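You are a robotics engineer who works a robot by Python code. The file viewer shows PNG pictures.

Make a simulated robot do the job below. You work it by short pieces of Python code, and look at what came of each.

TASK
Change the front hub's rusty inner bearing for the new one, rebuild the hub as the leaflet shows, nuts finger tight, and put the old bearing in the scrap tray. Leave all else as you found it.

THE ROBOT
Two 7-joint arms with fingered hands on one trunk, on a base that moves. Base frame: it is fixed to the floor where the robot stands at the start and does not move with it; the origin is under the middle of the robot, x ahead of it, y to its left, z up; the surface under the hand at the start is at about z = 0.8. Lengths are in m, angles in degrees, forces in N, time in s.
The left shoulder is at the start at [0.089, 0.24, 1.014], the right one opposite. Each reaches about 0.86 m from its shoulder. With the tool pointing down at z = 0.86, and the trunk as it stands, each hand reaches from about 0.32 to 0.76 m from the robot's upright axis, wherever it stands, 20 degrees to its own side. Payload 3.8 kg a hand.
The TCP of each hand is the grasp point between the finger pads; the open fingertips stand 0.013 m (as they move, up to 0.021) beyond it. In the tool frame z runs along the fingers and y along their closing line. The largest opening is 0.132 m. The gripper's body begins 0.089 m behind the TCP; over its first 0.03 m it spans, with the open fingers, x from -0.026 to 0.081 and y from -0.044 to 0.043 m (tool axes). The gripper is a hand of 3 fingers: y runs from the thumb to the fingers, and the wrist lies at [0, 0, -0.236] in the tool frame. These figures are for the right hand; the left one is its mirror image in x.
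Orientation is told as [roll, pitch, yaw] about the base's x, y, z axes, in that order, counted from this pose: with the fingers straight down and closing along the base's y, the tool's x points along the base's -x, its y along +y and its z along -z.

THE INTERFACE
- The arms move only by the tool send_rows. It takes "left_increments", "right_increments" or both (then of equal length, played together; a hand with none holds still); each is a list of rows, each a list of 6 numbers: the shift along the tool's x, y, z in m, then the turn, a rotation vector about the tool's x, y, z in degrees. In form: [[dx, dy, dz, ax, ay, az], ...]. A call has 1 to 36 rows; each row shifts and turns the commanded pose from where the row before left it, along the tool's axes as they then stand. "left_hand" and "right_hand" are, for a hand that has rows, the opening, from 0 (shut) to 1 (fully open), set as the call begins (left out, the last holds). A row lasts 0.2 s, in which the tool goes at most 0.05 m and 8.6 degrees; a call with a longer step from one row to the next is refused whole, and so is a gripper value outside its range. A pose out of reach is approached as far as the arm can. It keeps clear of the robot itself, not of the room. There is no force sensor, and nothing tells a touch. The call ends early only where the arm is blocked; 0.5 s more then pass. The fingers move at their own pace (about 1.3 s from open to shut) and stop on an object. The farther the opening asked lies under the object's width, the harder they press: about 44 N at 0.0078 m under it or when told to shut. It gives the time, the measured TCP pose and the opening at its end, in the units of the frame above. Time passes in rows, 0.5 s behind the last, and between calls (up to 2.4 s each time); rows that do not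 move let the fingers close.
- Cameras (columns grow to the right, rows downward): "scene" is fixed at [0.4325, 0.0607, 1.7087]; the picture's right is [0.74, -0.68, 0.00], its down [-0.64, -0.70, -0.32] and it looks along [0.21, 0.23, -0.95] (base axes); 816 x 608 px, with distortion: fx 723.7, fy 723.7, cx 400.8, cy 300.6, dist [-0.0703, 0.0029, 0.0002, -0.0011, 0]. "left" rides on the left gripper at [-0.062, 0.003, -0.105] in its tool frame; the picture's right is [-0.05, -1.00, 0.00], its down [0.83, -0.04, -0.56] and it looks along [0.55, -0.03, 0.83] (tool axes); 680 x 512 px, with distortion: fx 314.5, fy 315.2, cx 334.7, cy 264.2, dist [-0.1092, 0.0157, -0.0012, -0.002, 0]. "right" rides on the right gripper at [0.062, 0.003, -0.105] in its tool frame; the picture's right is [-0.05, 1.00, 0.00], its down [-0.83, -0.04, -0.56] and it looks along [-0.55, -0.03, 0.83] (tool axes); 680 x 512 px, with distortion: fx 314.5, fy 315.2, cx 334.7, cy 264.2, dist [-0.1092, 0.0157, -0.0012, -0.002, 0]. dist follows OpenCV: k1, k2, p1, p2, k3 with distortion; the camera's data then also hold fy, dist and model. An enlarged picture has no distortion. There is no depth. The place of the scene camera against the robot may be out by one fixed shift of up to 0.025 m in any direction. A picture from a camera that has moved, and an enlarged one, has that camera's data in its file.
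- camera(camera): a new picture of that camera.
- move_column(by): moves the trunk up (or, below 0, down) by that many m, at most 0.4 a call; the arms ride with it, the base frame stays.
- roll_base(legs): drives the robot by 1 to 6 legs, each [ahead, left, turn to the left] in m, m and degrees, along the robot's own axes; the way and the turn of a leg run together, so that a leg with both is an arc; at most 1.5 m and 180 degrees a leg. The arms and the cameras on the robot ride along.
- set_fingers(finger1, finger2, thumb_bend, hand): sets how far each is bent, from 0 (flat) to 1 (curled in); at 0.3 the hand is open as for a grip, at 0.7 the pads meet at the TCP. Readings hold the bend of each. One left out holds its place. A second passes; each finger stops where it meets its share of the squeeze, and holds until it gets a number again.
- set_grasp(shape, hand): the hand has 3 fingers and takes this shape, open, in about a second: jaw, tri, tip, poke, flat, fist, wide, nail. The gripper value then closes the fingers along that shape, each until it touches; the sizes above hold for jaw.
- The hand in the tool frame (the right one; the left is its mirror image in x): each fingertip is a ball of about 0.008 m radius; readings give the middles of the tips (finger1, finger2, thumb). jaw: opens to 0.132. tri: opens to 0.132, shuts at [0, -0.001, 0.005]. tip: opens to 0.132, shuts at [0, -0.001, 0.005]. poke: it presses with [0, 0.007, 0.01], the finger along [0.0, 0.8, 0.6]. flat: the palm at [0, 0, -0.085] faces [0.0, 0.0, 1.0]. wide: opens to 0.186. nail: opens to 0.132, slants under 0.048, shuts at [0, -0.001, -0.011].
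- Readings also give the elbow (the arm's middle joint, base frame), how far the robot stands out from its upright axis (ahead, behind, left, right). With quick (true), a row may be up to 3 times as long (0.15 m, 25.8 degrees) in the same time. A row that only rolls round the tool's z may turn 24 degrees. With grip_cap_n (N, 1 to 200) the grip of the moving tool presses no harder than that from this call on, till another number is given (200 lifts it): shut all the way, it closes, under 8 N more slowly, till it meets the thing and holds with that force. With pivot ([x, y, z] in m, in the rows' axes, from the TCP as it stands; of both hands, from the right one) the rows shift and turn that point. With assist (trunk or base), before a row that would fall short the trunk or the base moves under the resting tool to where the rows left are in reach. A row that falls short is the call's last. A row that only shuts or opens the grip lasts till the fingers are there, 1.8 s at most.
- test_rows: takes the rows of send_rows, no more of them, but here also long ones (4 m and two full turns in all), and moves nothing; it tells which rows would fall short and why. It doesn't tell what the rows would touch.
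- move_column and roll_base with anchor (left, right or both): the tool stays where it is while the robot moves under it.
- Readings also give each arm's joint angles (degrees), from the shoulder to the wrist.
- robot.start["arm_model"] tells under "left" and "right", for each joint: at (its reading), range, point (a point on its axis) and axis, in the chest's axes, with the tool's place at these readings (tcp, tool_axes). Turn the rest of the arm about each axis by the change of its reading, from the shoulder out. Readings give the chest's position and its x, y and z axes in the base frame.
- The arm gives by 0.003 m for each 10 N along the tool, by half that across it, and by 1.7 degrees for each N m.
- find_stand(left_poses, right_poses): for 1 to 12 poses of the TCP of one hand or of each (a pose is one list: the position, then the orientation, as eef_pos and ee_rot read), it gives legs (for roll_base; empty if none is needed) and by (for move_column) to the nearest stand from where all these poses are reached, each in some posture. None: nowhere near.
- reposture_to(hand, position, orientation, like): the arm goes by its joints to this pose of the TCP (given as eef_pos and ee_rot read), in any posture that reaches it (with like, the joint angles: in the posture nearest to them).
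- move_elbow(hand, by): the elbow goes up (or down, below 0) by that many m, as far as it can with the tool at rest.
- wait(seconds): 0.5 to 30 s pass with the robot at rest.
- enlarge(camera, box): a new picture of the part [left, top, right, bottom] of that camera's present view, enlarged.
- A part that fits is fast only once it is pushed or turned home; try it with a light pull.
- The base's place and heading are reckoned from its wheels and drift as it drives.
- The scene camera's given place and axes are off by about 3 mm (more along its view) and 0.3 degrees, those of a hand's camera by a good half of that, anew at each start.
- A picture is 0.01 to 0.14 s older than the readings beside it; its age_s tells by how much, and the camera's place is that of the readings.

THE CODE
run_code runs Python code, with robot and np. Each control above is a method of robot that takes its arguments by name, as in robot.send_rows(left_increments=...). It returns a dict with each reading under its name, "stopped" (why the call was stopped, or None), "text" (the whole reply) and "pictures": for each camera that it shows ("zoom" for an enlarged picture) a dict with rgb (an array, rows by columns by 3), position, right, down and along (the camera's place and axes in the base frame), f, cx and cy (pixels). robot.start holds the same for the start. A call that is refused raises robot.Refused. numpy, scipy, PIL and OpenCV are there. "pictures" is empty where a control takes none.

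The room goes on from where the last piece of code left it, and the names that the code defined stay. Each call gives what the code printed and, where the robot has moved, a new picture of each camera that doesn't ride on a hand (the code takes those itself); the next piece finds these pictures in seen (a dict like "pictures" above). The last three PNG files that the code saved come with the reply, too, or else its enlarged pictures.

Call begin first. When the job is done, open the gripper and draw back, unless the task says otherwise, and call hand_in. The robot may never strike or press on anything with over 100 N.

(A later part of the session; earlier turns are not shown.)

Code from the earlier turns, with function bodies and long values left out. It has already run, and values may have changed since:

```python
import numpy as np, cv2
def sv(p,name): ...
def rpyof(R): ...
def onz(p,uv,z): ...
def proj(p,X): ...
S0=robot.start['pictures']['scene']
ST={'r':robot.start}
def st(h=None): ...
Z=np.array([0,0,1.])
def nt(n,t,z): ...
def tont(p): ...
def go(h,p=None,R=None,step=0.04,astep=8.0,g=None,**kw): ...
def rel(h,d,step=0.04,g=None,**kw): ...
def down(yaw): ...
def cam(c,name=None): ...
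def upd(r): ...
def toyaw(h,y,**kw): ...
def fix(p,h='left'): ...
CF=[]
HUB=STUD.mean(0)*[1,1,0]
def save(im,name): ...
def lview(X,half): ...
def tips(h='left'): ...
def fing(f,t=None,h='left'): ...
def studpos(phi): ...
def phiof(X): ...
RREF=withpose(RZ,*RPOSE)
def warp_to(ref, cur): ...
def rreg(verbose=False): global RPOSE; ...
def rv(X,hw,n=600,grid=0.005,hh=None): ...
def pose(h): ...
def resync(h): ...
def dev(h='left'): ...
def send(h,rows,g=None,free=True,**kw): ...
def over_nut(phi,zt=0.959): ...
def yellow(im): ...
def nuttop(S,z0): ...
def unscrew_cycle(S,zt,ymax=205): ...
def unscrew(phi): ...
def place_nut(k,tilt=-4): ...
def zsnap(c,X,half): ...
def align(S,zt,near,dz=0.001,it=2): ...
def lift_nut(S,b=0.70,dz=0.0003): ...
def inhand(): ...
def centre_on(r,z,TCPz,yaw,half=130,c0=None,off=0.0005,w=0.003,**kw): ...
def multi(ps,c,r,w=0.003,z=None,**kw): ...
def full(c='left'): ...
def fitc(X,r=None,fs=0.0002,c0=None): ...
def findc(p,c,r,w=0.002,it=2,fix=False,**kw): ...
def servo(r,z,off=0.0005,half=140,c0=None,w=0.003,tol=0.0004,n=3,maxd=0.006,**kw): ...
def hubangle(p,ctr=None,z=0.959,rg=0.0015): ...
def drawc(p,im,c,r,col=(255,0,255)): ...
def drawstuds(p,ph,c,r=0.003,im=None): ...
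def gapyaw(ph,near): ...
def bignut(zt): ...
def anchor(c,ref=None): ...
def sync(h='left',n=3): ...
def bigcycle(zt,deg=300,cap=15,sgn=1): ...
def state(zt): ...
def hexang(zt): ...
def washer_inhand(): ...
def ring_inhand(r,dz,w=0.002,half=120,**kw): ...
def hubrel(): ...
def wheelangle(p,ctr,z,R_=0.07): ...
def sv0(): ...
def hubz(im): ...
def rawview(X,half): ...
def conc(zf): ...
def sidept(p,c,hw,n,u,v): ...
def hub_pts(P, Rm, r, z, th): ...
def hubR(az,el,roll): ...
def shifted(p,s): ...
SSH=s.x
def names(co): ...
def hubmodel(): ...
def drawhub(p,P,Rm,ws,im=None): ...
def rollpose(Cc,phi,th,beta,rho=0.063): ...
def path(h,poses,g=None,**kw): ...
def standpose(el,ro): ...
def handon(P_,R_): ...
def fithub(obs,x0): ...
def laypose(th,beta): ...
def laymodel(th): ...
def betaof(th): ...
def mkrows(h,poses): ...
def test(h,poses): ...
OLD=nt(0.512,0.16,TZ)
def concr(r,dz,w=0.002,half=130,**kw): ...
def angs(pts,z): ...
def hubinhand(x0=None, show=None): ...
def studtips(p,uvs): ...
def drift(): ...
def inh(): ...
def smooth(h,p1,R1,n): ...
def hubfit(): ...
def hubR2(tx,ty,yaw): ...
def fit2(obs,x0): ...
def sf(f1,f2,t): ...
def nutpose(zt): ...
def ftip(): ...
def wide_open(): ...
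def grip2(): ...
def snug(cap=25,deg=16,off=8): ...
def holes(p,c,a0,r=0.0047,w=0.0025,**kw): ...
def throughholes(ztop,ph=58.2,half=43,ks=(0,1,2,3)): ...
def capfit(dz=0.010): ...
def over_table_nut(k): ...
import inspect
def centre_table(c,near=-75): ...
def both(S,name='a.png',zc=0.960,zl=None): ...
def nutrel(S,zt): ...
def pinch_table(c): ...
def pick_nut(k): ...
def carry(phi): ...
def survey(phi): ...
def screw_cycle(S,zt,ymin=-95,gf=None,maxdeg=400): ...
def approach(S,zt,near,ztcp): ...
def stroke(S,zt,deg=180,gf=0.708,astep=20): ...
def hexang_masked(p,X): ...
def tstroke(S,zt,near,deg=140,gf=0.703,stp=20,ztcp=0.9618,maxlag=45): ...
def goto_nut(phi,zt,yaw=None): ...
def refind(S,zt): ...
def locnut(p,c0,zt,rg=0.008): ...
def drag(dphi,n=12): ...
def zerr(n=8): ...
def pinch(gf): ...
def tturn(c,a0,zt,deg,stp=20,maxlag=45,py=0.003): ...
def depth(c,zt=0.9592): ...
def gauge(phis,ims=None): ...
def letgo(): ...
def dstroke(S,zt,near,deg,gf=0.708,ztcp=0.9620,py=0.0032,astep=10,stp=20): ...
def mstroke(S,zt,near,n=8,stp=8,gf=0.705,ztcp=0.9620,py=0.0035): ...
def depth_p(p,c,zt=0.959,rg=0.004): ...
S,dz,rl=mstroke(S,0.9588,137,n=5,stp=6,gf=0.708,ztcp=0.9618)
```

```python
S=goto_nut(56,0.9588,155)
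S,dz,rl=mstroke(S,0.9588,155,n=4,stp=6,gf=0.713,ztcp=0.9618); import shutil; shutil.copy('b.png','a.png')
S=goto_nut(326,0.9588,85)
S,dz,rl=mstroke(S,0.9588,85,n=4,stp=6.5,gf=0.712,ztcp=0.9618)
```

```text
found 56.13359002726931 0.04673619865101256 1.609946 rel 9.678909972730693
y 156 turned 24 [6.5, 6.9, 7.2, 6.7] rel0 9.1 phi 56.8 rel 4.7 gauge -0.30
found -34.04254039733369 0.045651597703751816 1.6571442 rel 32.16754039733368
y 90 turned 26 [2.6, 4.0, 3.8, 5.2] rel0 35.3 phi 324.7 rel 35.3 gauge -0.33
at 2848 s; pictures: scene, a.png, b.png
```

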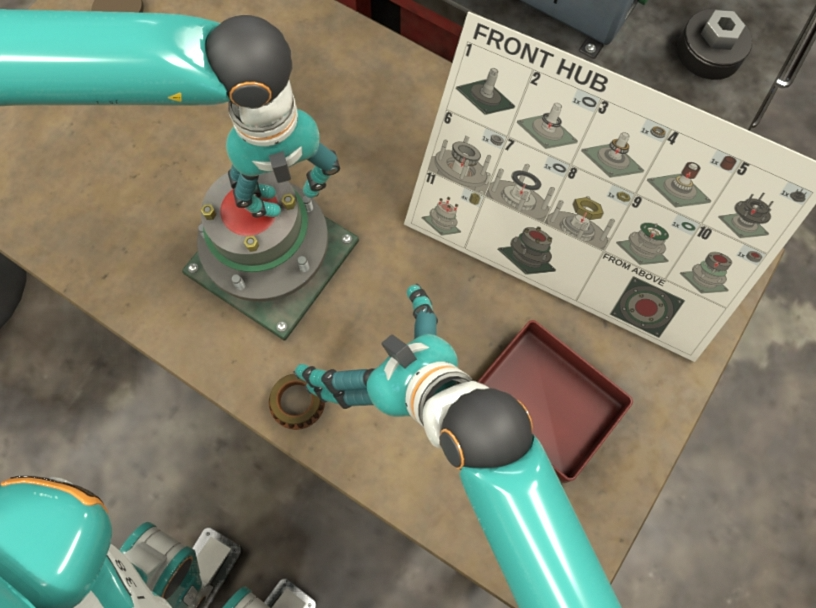

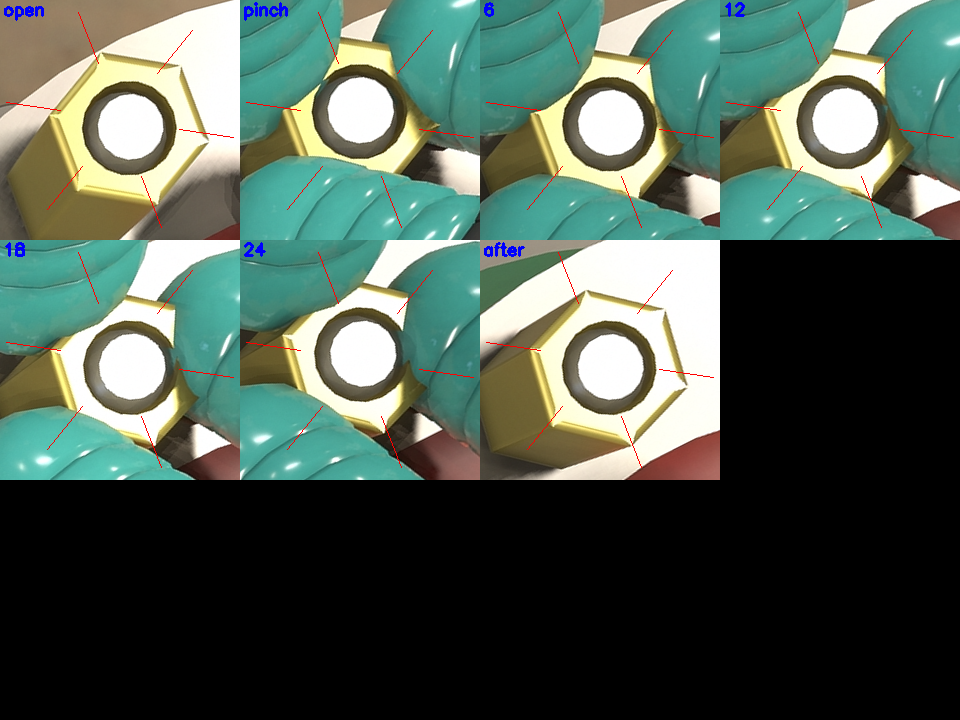

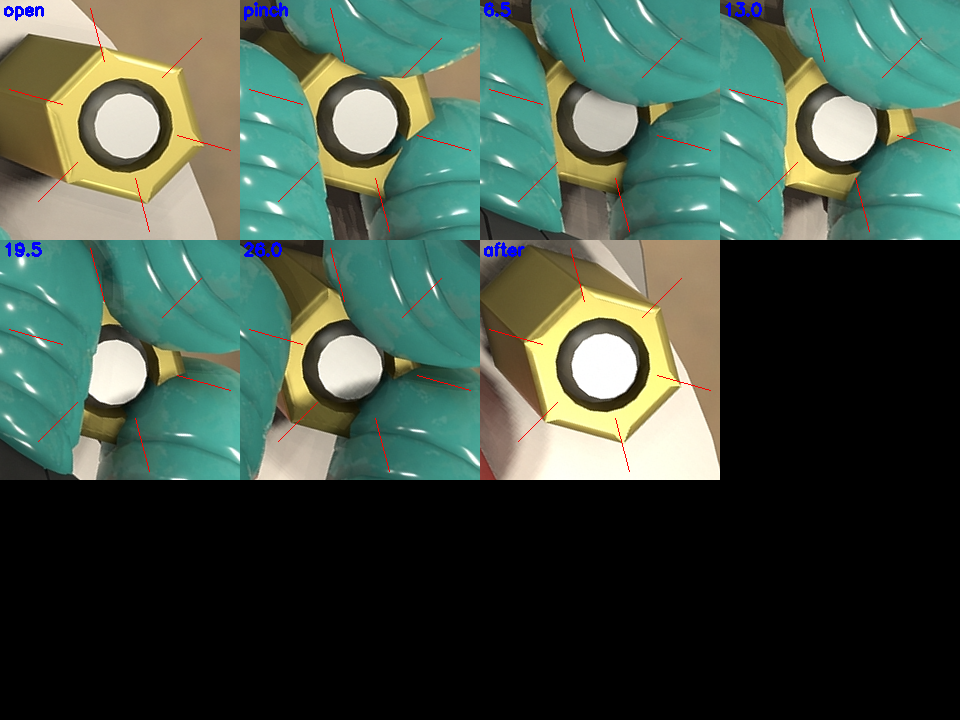

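```python
print([ (np.round(q['tcp'],3) if 'tcp' in q else None, round(rpyof(q['R'])[2]) if 'R' in q else None) for q in CF[:5]])
p0,R=pose('left'); go('left',np.r_[p0[:2],1.04],R,step=0.02)
def survey_far():
    res={}
    for y in [100,45,-10,-65,-110]:
        toyaw('left',y); go('left',np.r_[HUB[:2],1.04],down(y),step=0.03)
        q=lview(HUB+Z*0.95,182)
        for ph in [56,146,236,326]:
            uv=proj(q,studpos(ph)[None])[0]
            if not(30<uv[0]<650 and 30<uv[1]<480): continue
            dz,tn,sc,c,ang=depth_p(q,studpos(ph))
            if tn>0.42 and sc>0.8: res.setdefault(ph,[]).append((round(float(dz)*1000,2),round(float(tn),2),round((ang-phiof(c))%60),round(phiof(c)%360)))
    print(q['f'])
    for k,v in res.items(): print(k,v,np.median([x[0] for x in v]))
    return q
q=survey_far(); sv(q,'a.png')
```

```text
[(array([0.555, 0.451, 1.04 ]), -160), (array([0.556, 0.451, 1.039]), 140), (array([0.555, 0.45 , 1.041]), 60), (array([0.554, 0.451, 1.04 ]), -20), (array([0.556, 0.451, 1.041]), -100)]
380.7
146 [(-0.25, 0.46, 23, 146), (-0.15, 0.58, 18, 145), (-0.42, 0.57, 23, 145), (-0.6, 0.48, 24, 146)] -0.33499999999999996
236 [(-0.22, 0.6, 58, 235), (-0.05, 0.51, 2, 235)] -0.135
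at 2856 s; pictures: scene, a.png
```

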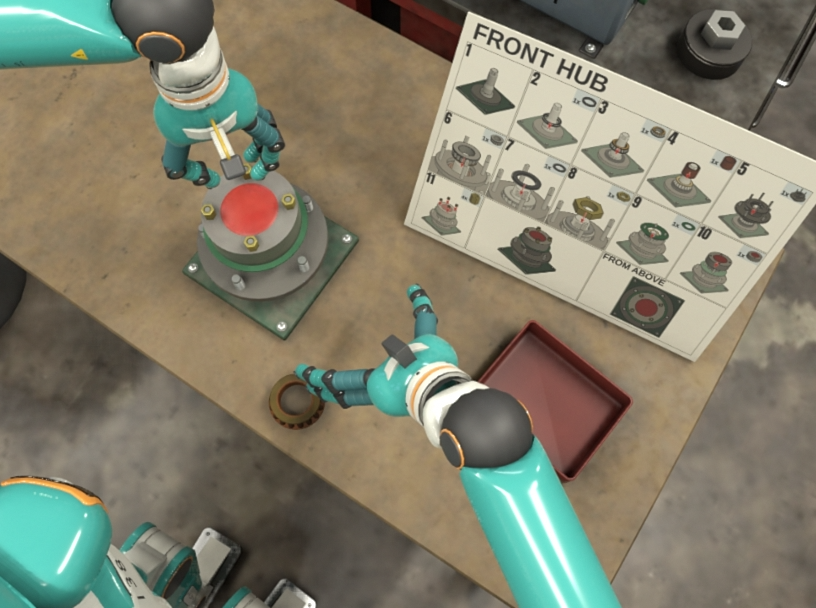

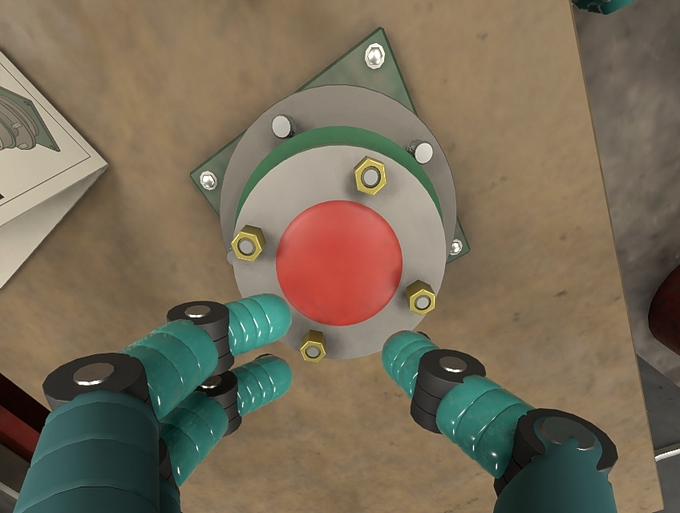

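```python
fing(0.4)
for h in [130,125,120]:
    print(h,lview(HUB+Z*0.95,h)['f'])
def survey_far(hh):
    res={}
    for y in [-110,-65,-20,25,60,100,140,185]:
        toyaw('left',y); go('left',np.r_[HUB[:2],1.04],down(y),step=0.03)
        q=lview(HUB+Z*0.95,hh)
        for ph in [56,146,236,326]:
            uv=proj(q,studpos(ph)[None])[0]
            if not(30<uv[0]<650 and 30<uv[1]<480): continue
            dz,tn,sc,c,ang=depth_p(q,studpos(ph))
            if tn>0.42 and sc>0.8: res.setdefault(ph,[]).append((round(float(dz)*1000,2),round(float(tn),2),round((ang-phiof(c))%60)))
    print(q['f'])
    for k,v in res.items(): print(k,v,np.median([x[0] for x in v]))
    return q
q=survey_far(120); sv(q,'a.png')
```

```text
130 565.5
125 590.8
120 618.3
618.3
146 [(-0.43, 0.48, 23), (-0.43, 0.58, 23), (-0.42, 0.59, 19), (-0.37, 0.51, 20)] -0.425
56 [(-0.48, 0.51, 5)] -0.48
236 [(-0.4, 0.48, 2), (-0.41, 0.58, 4), (-0.38, 0.6, 0), (-0.43, 0.54, 60), (-0.39, 0.44, 58)] -0.4
326 [(-0.44, 0.45, 37), (-0.34, 0.55, 34), (-0.39, 0.59, 39), (-0.41, 0.55, 36)] -0.4
at 2865 s; pictures: scene, a.png
```

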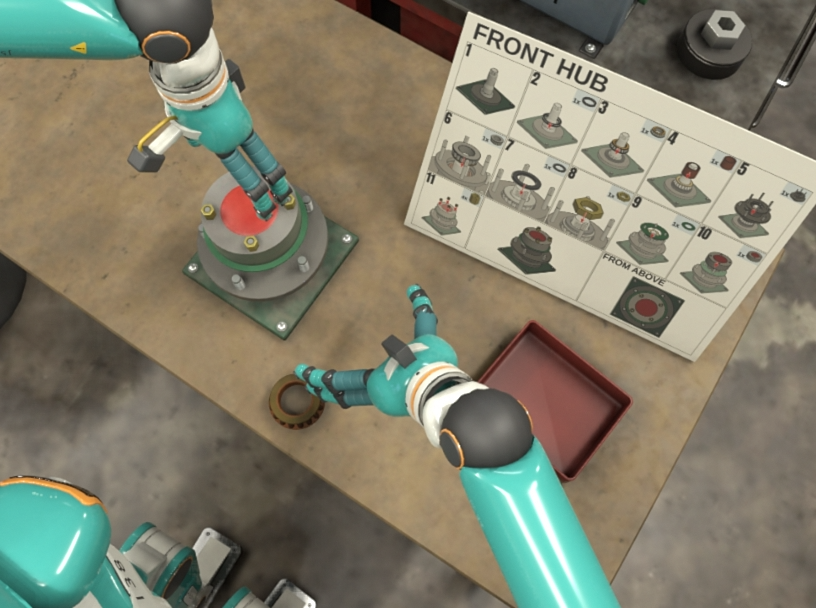

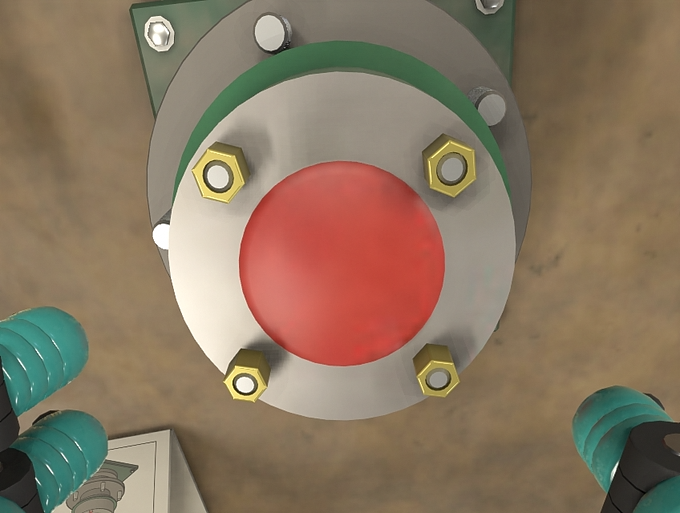

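```python
toyaw('left',-60); go('left',nt(0.53,0.52,1.08),down(-60),step=0.03)
rreg(True)
cur=zsnap('right',HUB+Z*0.88,115); w=warp_to(RREF,cur)
save(np.hstack([RREF['rgb'][::-1,::-1],w[::-1,::-1]]),'a.png')
save(rv(HUB+Z*0.915,0.10,1000,0.01,0.06),'b.png'); st()
```

```text
[(array([-2.2815, -4.8826]), np.float32(0.98606676)), (array([-0.767 , -3.7916]), np.float32(0.96146196))]
left [0.3797 0.6386 1.0805] [0.1, -0.1, -60.0] w 0.101 q [104.6, 90.5, -81.9, 111.5, -70.3, 91.0, -121.6] t 2870.5
right [0.5494 0.254  0.9498] [0.0, -45.2, 87.9] w 0.1323 q [57.7, 63.1, -49.6, 111.8, 91.8, -50.0, -111.2] t 2870.5
at 2870 s; pictures: scene, a.png, b.png
```

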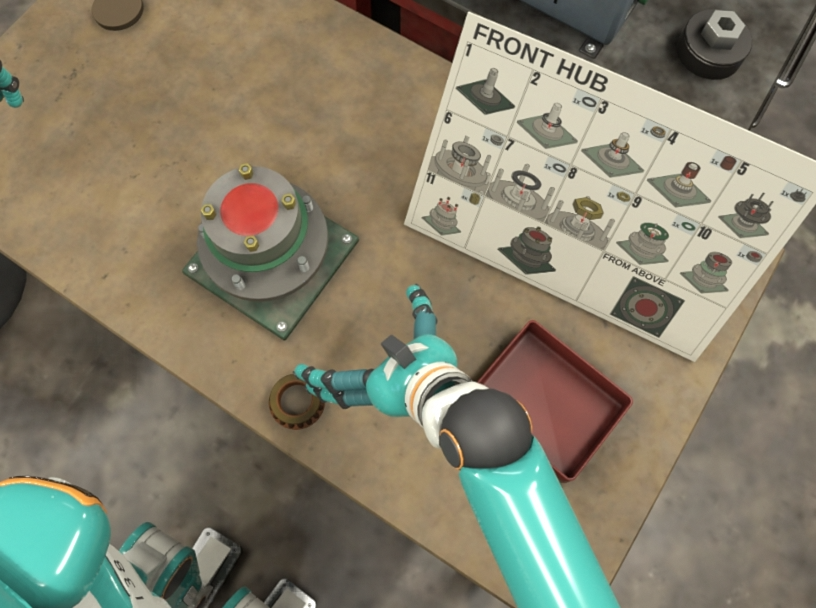

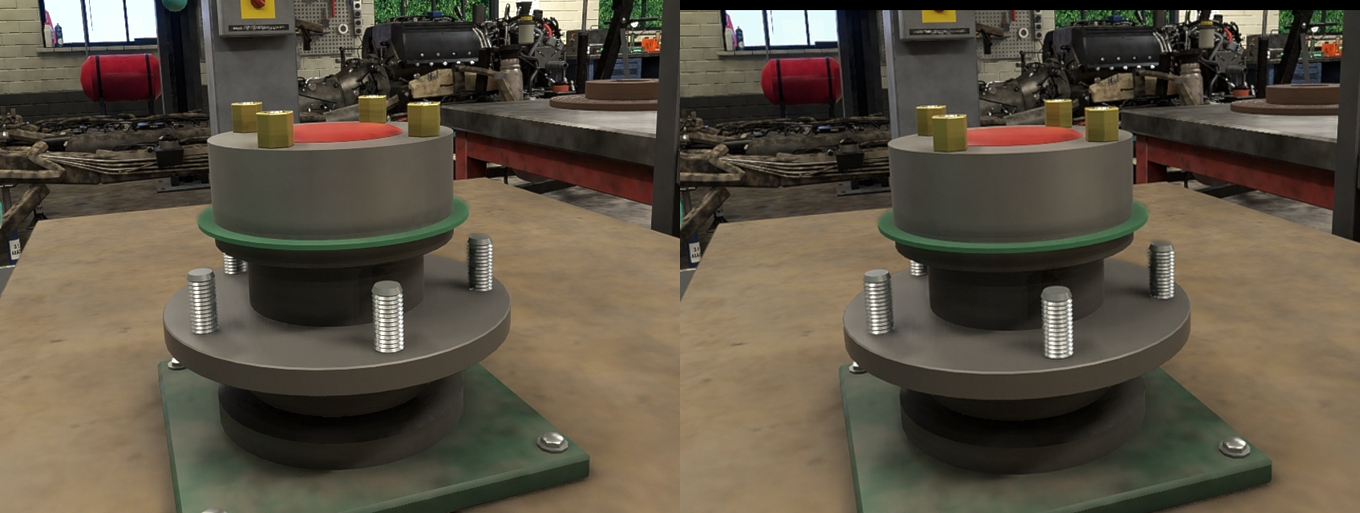

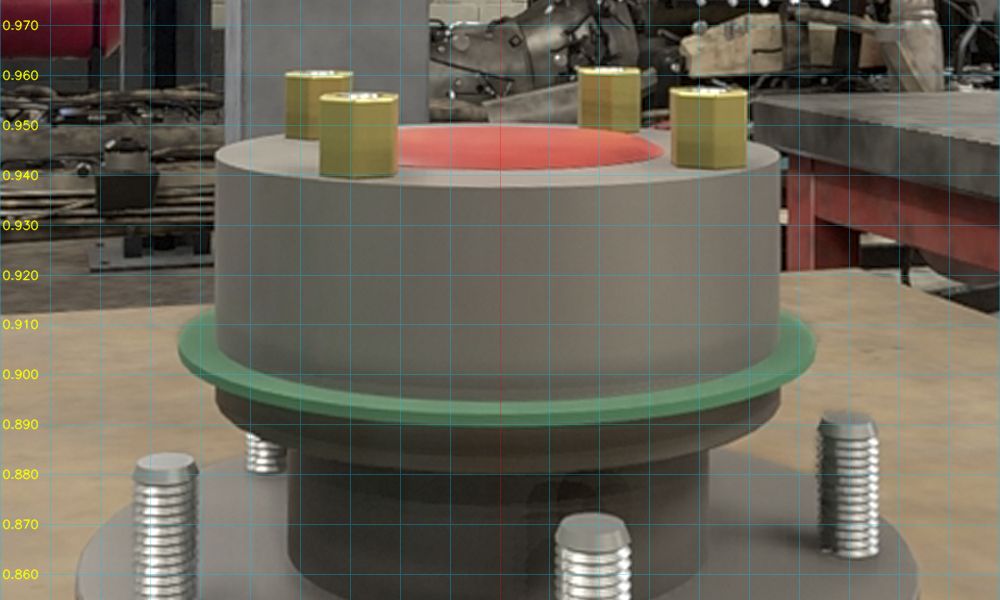

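```python
print(OLD,tont(OLD),SSH)
resync('right'); p0,R=pose('right')
TR=np.array([0.69,0.06,0.0])
for y in [15,45,70]:
    print(y); r=test('right',[(p0+Z*0.05,R),(np.r_[p0[:2],1.0],down(y)),(np.r_[OLD[:2],0.93],down(y)),(np.r_[OLD[:2],0.8175],down(y)),(np.r_[OLD[:2],0.93],down(y)),(TR+Z*0.93,down(15)),(TR+Z*0.822,down(15))])
    if r is not None: print(r if not isinstance(r,dict) else r['text'][:400])
```

```text
[0.4541 0.2855 0.798 ] [0.512 0.16  0.798] [ 0.0055  0.0123 -0.0103]
15
every row is in reach
right fingertips at the last pose, as now bent (base frame): [[0.659, 0.128, 0.818], [0.682, 0.134, 0.818], [0.708, -0.013, 0.82]]
45
every row is in reach
right fingertips at the last pose, as now bent (base frame): [[0.659, 0.128, 0.818], [0.682, 0.134, 0.818], [0.709, -0.013, 0.819]]
70
every row is in reach
right fingertips at the last pose, as now bent (base frame): [[0.659, 0.128, 0.818], [0.682, 0.134, 0.818], [0.709, -0.013, 0.819]]
at 2870 s; pictures: scene
```

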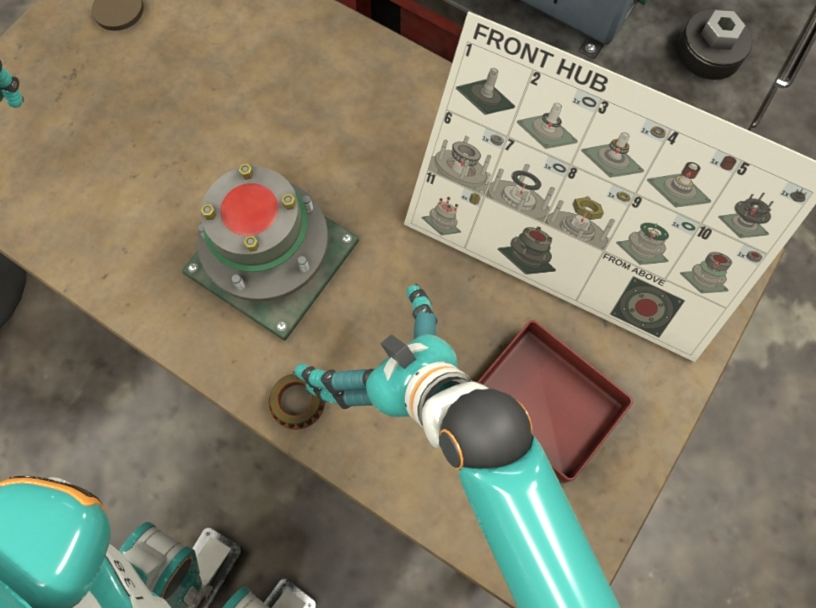

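```python
RD=down(14.8)
go('right',p0+Z*0.05,R,step=0.025,g=0.7)
go('right',nt(0.59,0.03,1.0),RD,step=0.02,astep=7)
go('right',nt(0.66,-0.118,0.98),RD,step=0.03); st('right')
pa=full('right'); sv(pa,'a.png')
go('right',nt(0.62,-0.04,0.96),RD,step=0.03)
pb=full('right'); sv(pb,'b.png')
```

```text
right [0.6682 0.0531 0.9795] [0.0, -0.2, 14.8] w 0.0908 q [80.5, 64.9, -60.3, 82.8, 89.9, -94.4, -55.0] t 2876.3
at 2878 s; pictures: scene, a.png, b.png
```

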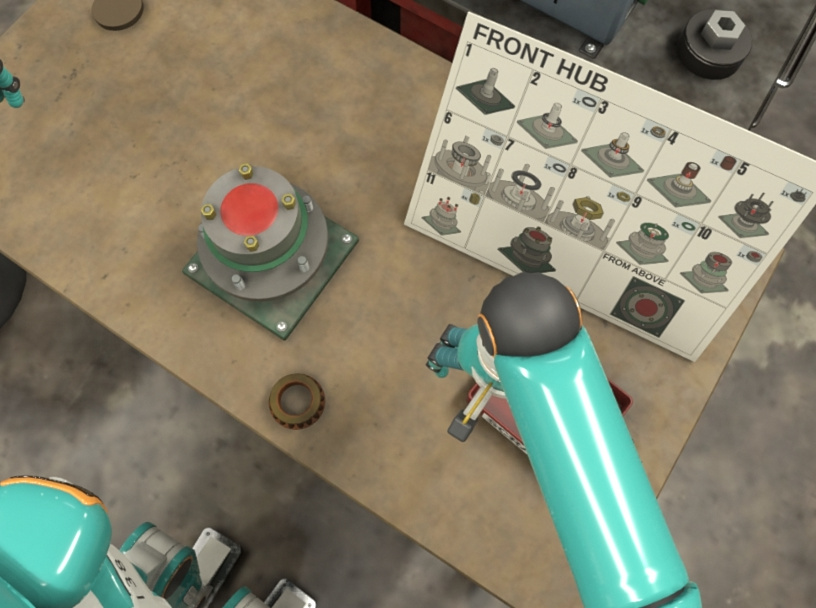

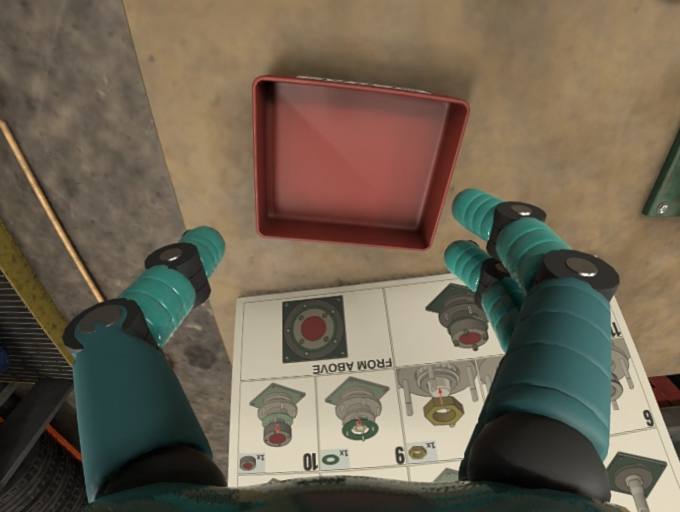

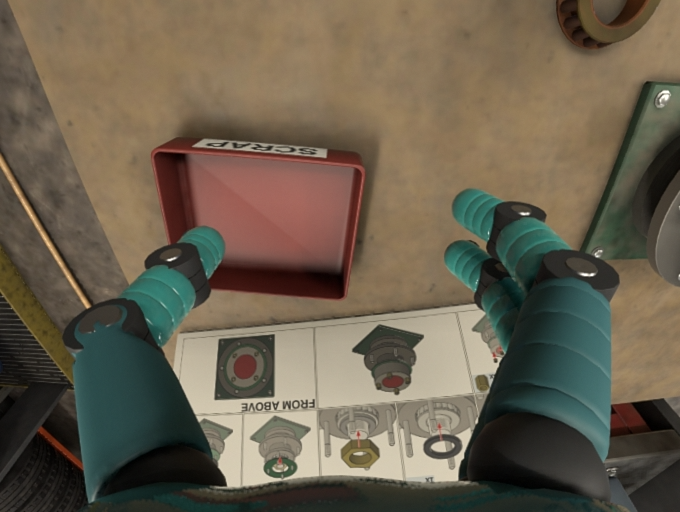

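```python
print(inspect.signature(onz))
A=[(254,77),(470,101),(429,250),(258,236)]; B=[(152,148),(367,166),(345,299)]
for z in [0.82,0.83,0.84,0.85]:
    a=np.array([onz(pa,*u,z) if len(inspect.signature(onz).parameters)==4 else onz(pa,u,z) for u in A]); b=np.array([onz(pb,*u,z) if len(inspect.signature(onz).parameters)==4 else onz(pb,u,z) for u in B])
    print(z,np.linalg.norm(a[:3]-b,axis=1),[tont(x)[:2].round(3) for x in a],tont(a.mean(0)))
go('right',np.r_[OLD[:2],0.96],RD,step=0.03); go('right',np.r_[OLD[:2],0.87],RD,step=0.02); st('right')
pc=full('right'); pz=fix(zsnap('right',OLD+Z*0.02,130),'right')
c,r,e=findc(pz,OLD+Z*0.02,0.031,w=0.004); print(tont(c),r,e)
im=drawc(pz,pz['rgb'].copy(),c,r); save(im,'a.png'); sv(pc,'b.png')
```

```text
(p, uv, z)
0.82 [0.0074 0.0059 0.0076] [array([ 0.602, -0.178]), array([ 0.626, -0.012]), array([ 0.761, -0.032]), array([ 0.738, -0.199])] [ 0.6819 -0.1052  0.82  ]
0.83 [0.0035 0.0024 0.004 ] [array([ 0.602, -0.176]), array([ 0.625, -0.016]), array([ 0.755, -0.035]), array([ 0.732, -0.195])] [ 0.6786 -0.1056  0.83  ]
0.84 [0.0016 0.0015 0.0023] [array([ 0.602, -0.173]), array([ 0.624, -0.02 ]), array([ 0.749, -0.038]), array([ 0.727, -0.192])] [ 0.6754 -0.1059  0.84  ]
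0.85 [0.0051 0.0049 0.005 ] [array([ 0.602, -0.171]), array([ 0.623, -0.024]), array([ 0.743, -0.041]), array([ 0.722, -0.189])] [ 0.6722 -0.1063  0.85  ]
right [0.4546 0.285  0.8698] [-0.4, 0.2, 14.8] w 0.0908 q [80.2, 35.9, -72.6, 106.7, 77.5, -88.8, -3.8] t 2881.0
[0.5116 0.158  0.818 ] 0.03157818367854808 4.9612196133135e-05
at 2881 s; pictures: scene, a.png, b.png
```

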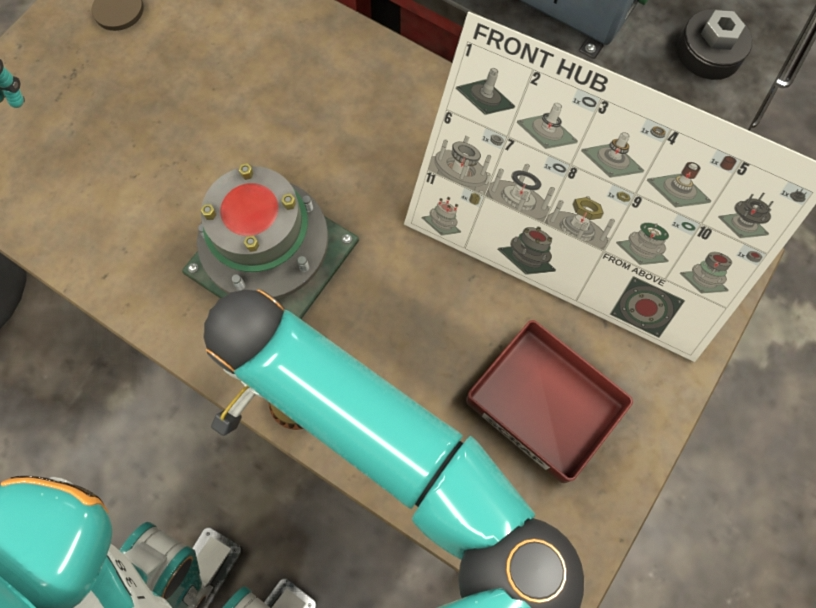

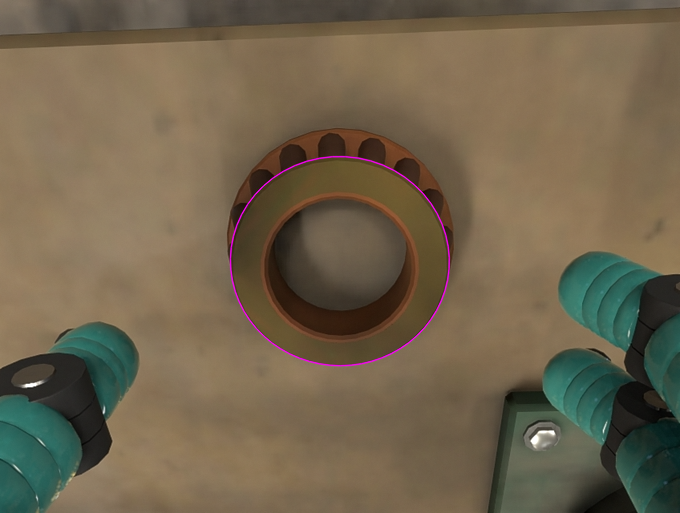

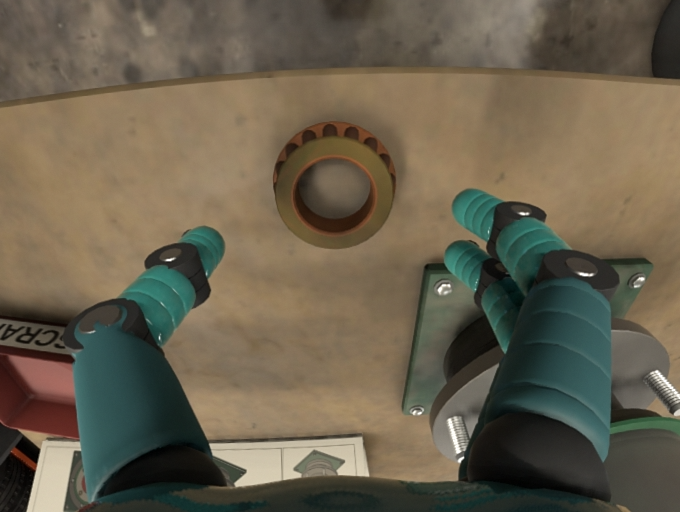

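```python
TRAY=nt(0.676,-0.106,0); OB=nt(0.5118,0.1588,0)
go('right',OB+Z*0.84,RD,step=0.012); go('right',OB+Z*0.818,RD,step=0.005,free=False); print(dev('right'))
a=full('right')['rgb']
send('right',[[0,0,0,0,0,0]]*6,g=0.3,free=False,grip_cap_n=20); tips('right'); print(dev('right'))
b=full('right')['rgb']
rel('right',[0,0,0.02],step=0.003,free=False); tips('right'); print(dev('right'))
c_=full('right')['rgb']; save(np.hstack([a[100:400,150:530],b[100:400,150:530],c_[100:400,150:530]]),'a.png')
```

```text
[ 0.0006  0.0004 -0.0011]
w 0.0572 [0.54, 0.53, 0.51] [[0.0116, 0.0341, 0.005], [-0.0118, 0.0353, 0.0052], [0.0002, -0.0404, 0.0044]]
[ 0.0005  0.0001 -0.0009]
w 0.0569 [0.54, 0.53, 0.51] [[0.0116, 0.0341, 0.005], [-0.0118, 0.0353, 0.0052], [-0.0003, -0.0384, 0.0039]]
[ 0.0004 -0.0005 -0.0004]
at 2887 s; pictures: scene, a.png
```

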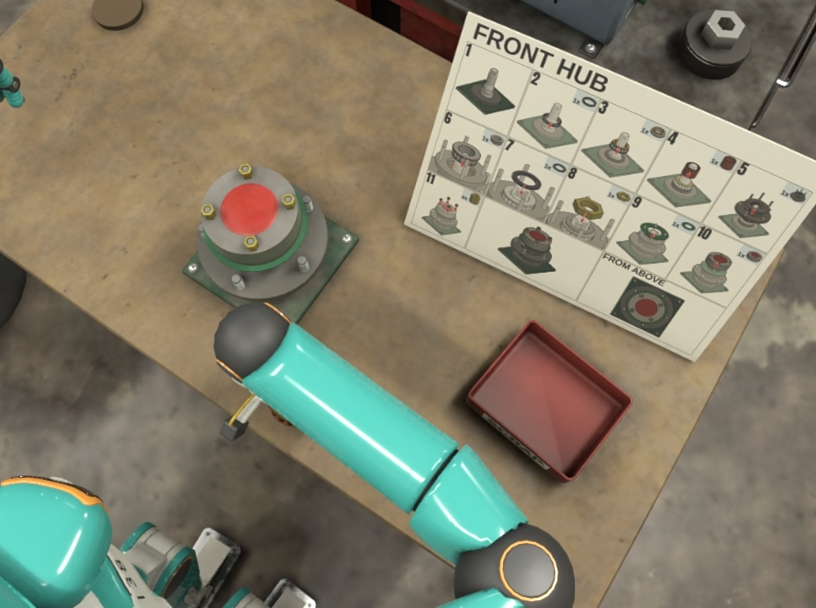

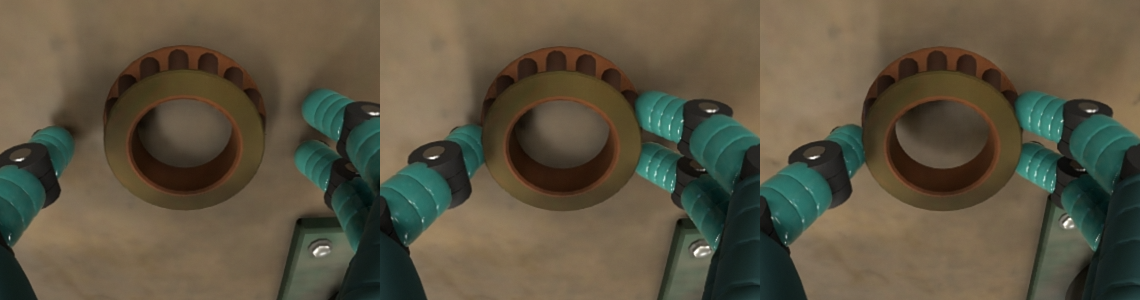

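```python
RT=down(6.5)
smooth('right',nt(0.56,0.05,0.878),down(10),12); tips('right')
smooth('right',TRAY+Z*0.878+RT[:,1]*0.001,RT,16); tips('right'); print(dev('right'))
p=full('right'); sv(p,'a.png')
```

```text
w 0.057 [0.54, 0.53, 0.51] [[0.0116, 0.0341, 0.005], [-0.0118, 0.0353, 0.0052], [-0.0003, -0.0384, 0.0039]]
w 0.0566 [0.54, 0.53, 0.52] [[0.0116, 0.0341, 0.005], [-0.0118, 0.0353, 0.0052], [-0.0003, -0.0384, 0.0039]]
[-0.0006 -0.001   0.001 ]
at 2894 s; pictures: scene, a.png
```

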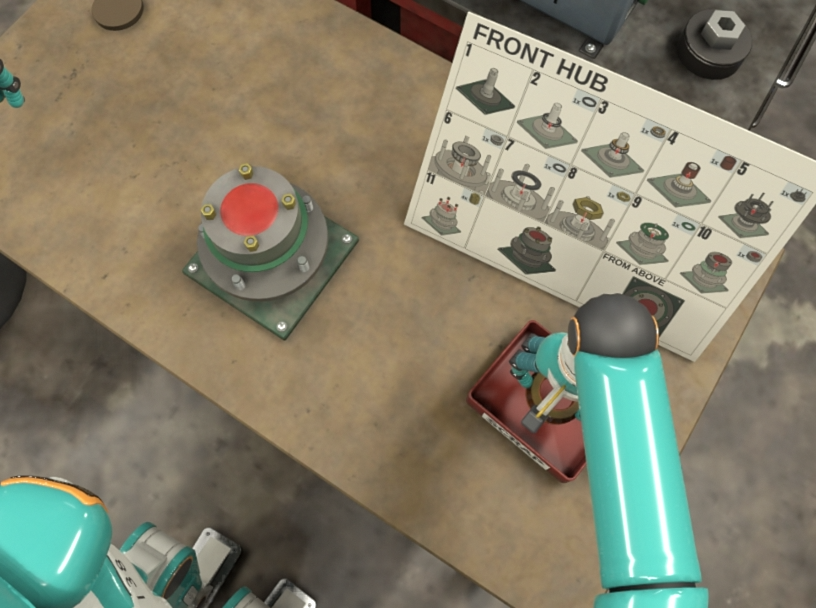

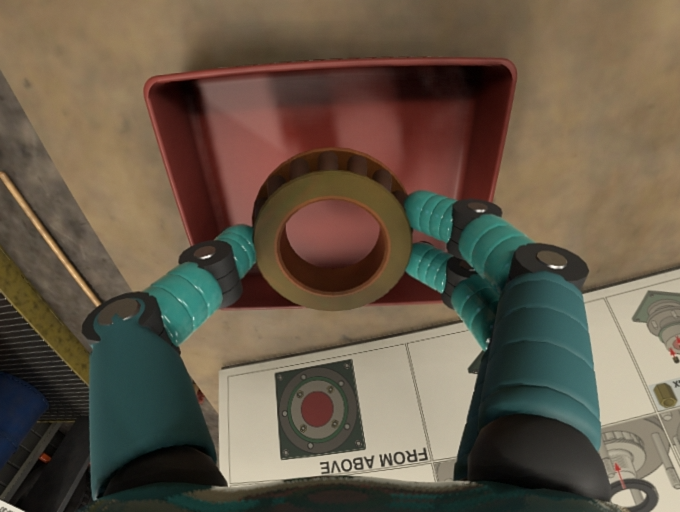

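```python
tp,R=pose('right')
for u in [(148,80),(514,62),(185,240),(497,195)]: print(R.T@(onz(p,u,0.838)-tp))
go('right',np.r_[tp[:2],0.832],RT,step=0.005,free=False); tips('right'); print(dev('right'))
p=full('right'); sv(p,'a.png')
z=robot.enlarge(camera='scene',box=[450,300,650,500])['pictures']['zoom']; sv(z,'b.png')
```

```text
[ 0.0635 -0.0772  0.04  ]
[0.0625 0.0764 0.04  ]
[-0.0142 -0.0835  0.04  ]
[0.0036 0.0802 0.04  ]
w 0.0566 [0.54, 0.53, 0.52] [[0.0116, 0.0341, 0.005], [-0.0118, 0.0353, 0.0052], [-0.0003, -0.0384, 0.0039]]
[-0.0002 -0.0004 -0.0003]
at 2896 s; pictures: scene, a.png, b.png
```

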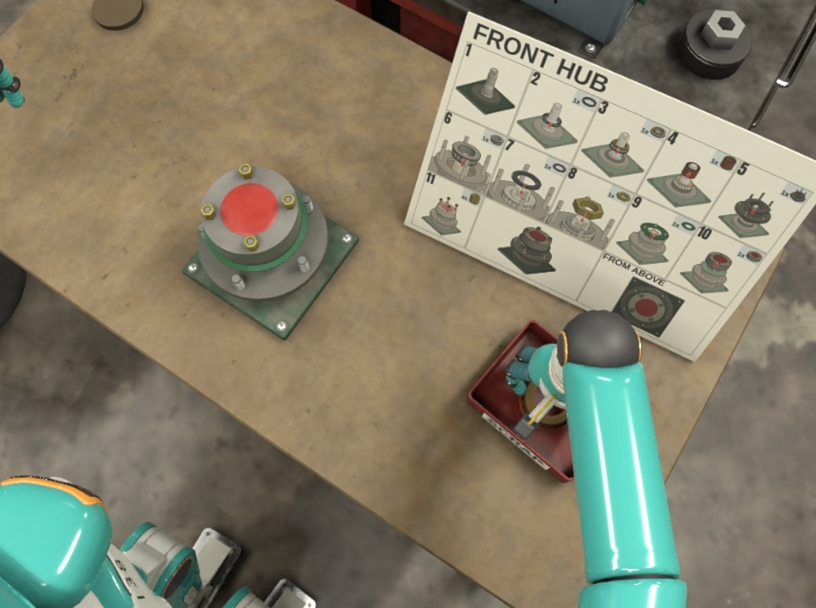

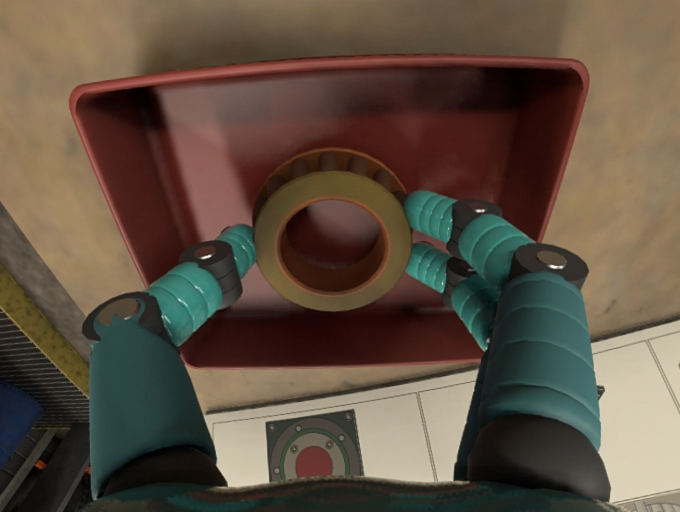

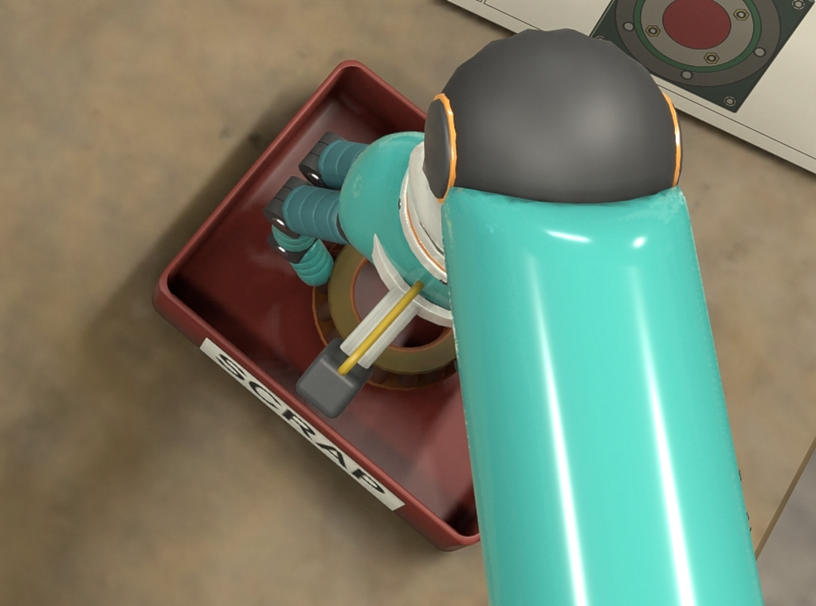

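```python
for zz in [0.826,0.823,0.8215,0.8205]:
    go('right',np.r_[tp[:2],zz],RT,step=0.002,free=False); d=dev('right'); print(zz,d,ST['r']['right_grip_width'])
    if d[2]>0.002: break
a=full('right')['rgb']
send('right',[[0,0,0,0,0,0]]*4,g=0.56,free=False); tips('right'); b=full('right')['rgb']
rel('right',[0,0,0.02],step=0.004,free=False); rel('right',[0,0,0.09],step=0.015,free=False); print(dev('right'))
save(np.hstack([a,b]),'a.png'); sv(full('right'),'b.png')
```

```text
0.826 [ 0.0007 -0.0006 -0.0007] 0.0566
0.823 [0.0009 0.     0.0002] 0.0566
0.8215 [0.0002 0.     0.0014] 0.0566
0.8205 [0.0001 0.     0.0022] 0.0566
w 0.0738 [0.48, 0.48, 0.48] [[0.0119, 0.0452, 0.0056], [-0.0122, 0.0451, 0.0049], [0.0003, -0.0475, 0.0042]]
[-0.0002 -0.0004  0.0005]
at 2903 s; pictures: scene, a.png, b.png
```

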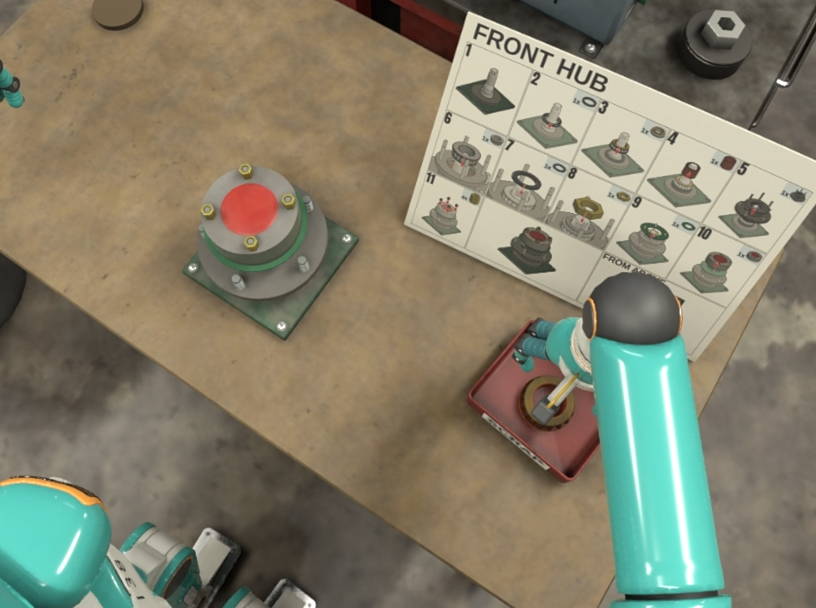

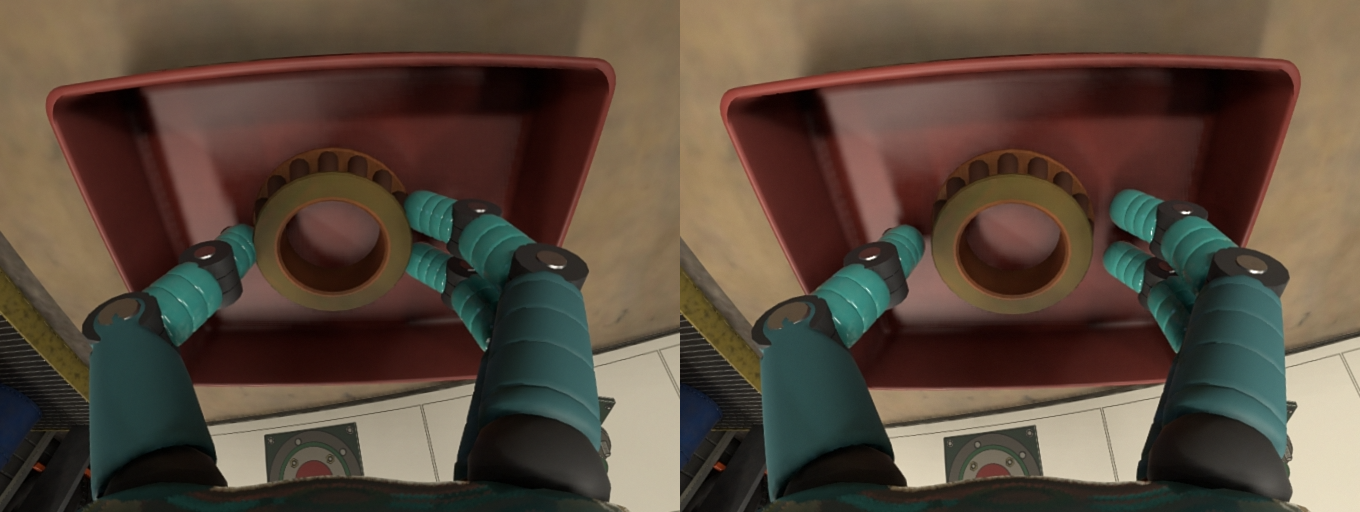

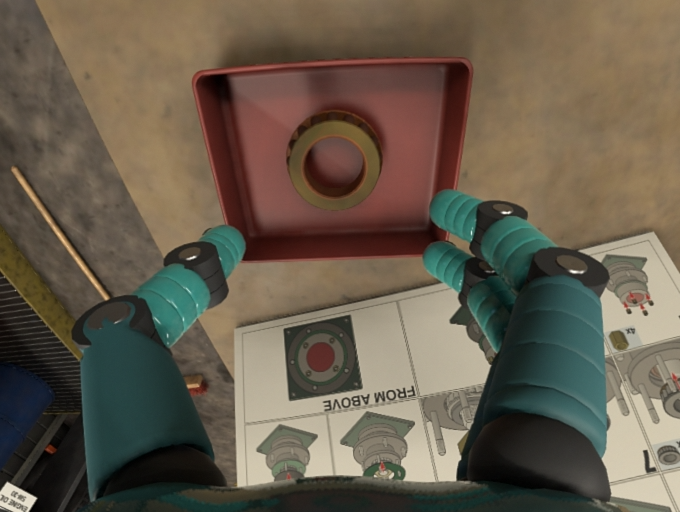

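```python
go('right',nt(0.62,-0.15,1.03),RT,step=0.025)
go('right',nt(0.48,-0.24,1.06),RT,step=0.03,g=1.0)
upd(robot.set_grasp(shape='jaw',hand='left'))
go('left',nt(0.48,0.54,1.10),down(-45),step=0.03,g=1.0,grip_cap_n=200)
upd(robot.wait(seconds=3)); st()
s=cam('scene'); save(np.hstack([S0['rgb'],s['rgb']]),'a.png')
z=robot.enlarge(camera='scene',box=[160,140,400,345])['pictures']['zoom']; sv(z,'b.png')
z=robot.enlarge(camera='scene',box=[440,300,680,500])['pictures']['zoom']; sv(z,'c.png')
```

```text
left [0.3255 0.6458 1.0995] [0.2, 0.0, -45.1] w 0.1315 q [106.5, 100.0, -79.7, 119.2, -67.2, 94.1, -107.2] t 2911.2
right [ 0.5251 -0.1094  1.0611] [0.1, 0.0, 6.5] w 0.1314 q [73.0, 107.2, -55.5, 113.6, 109.0, -90.5, -54.1] t 2911.2
at 2911 s; pictures: scene, a.png, b.png, c.png
```

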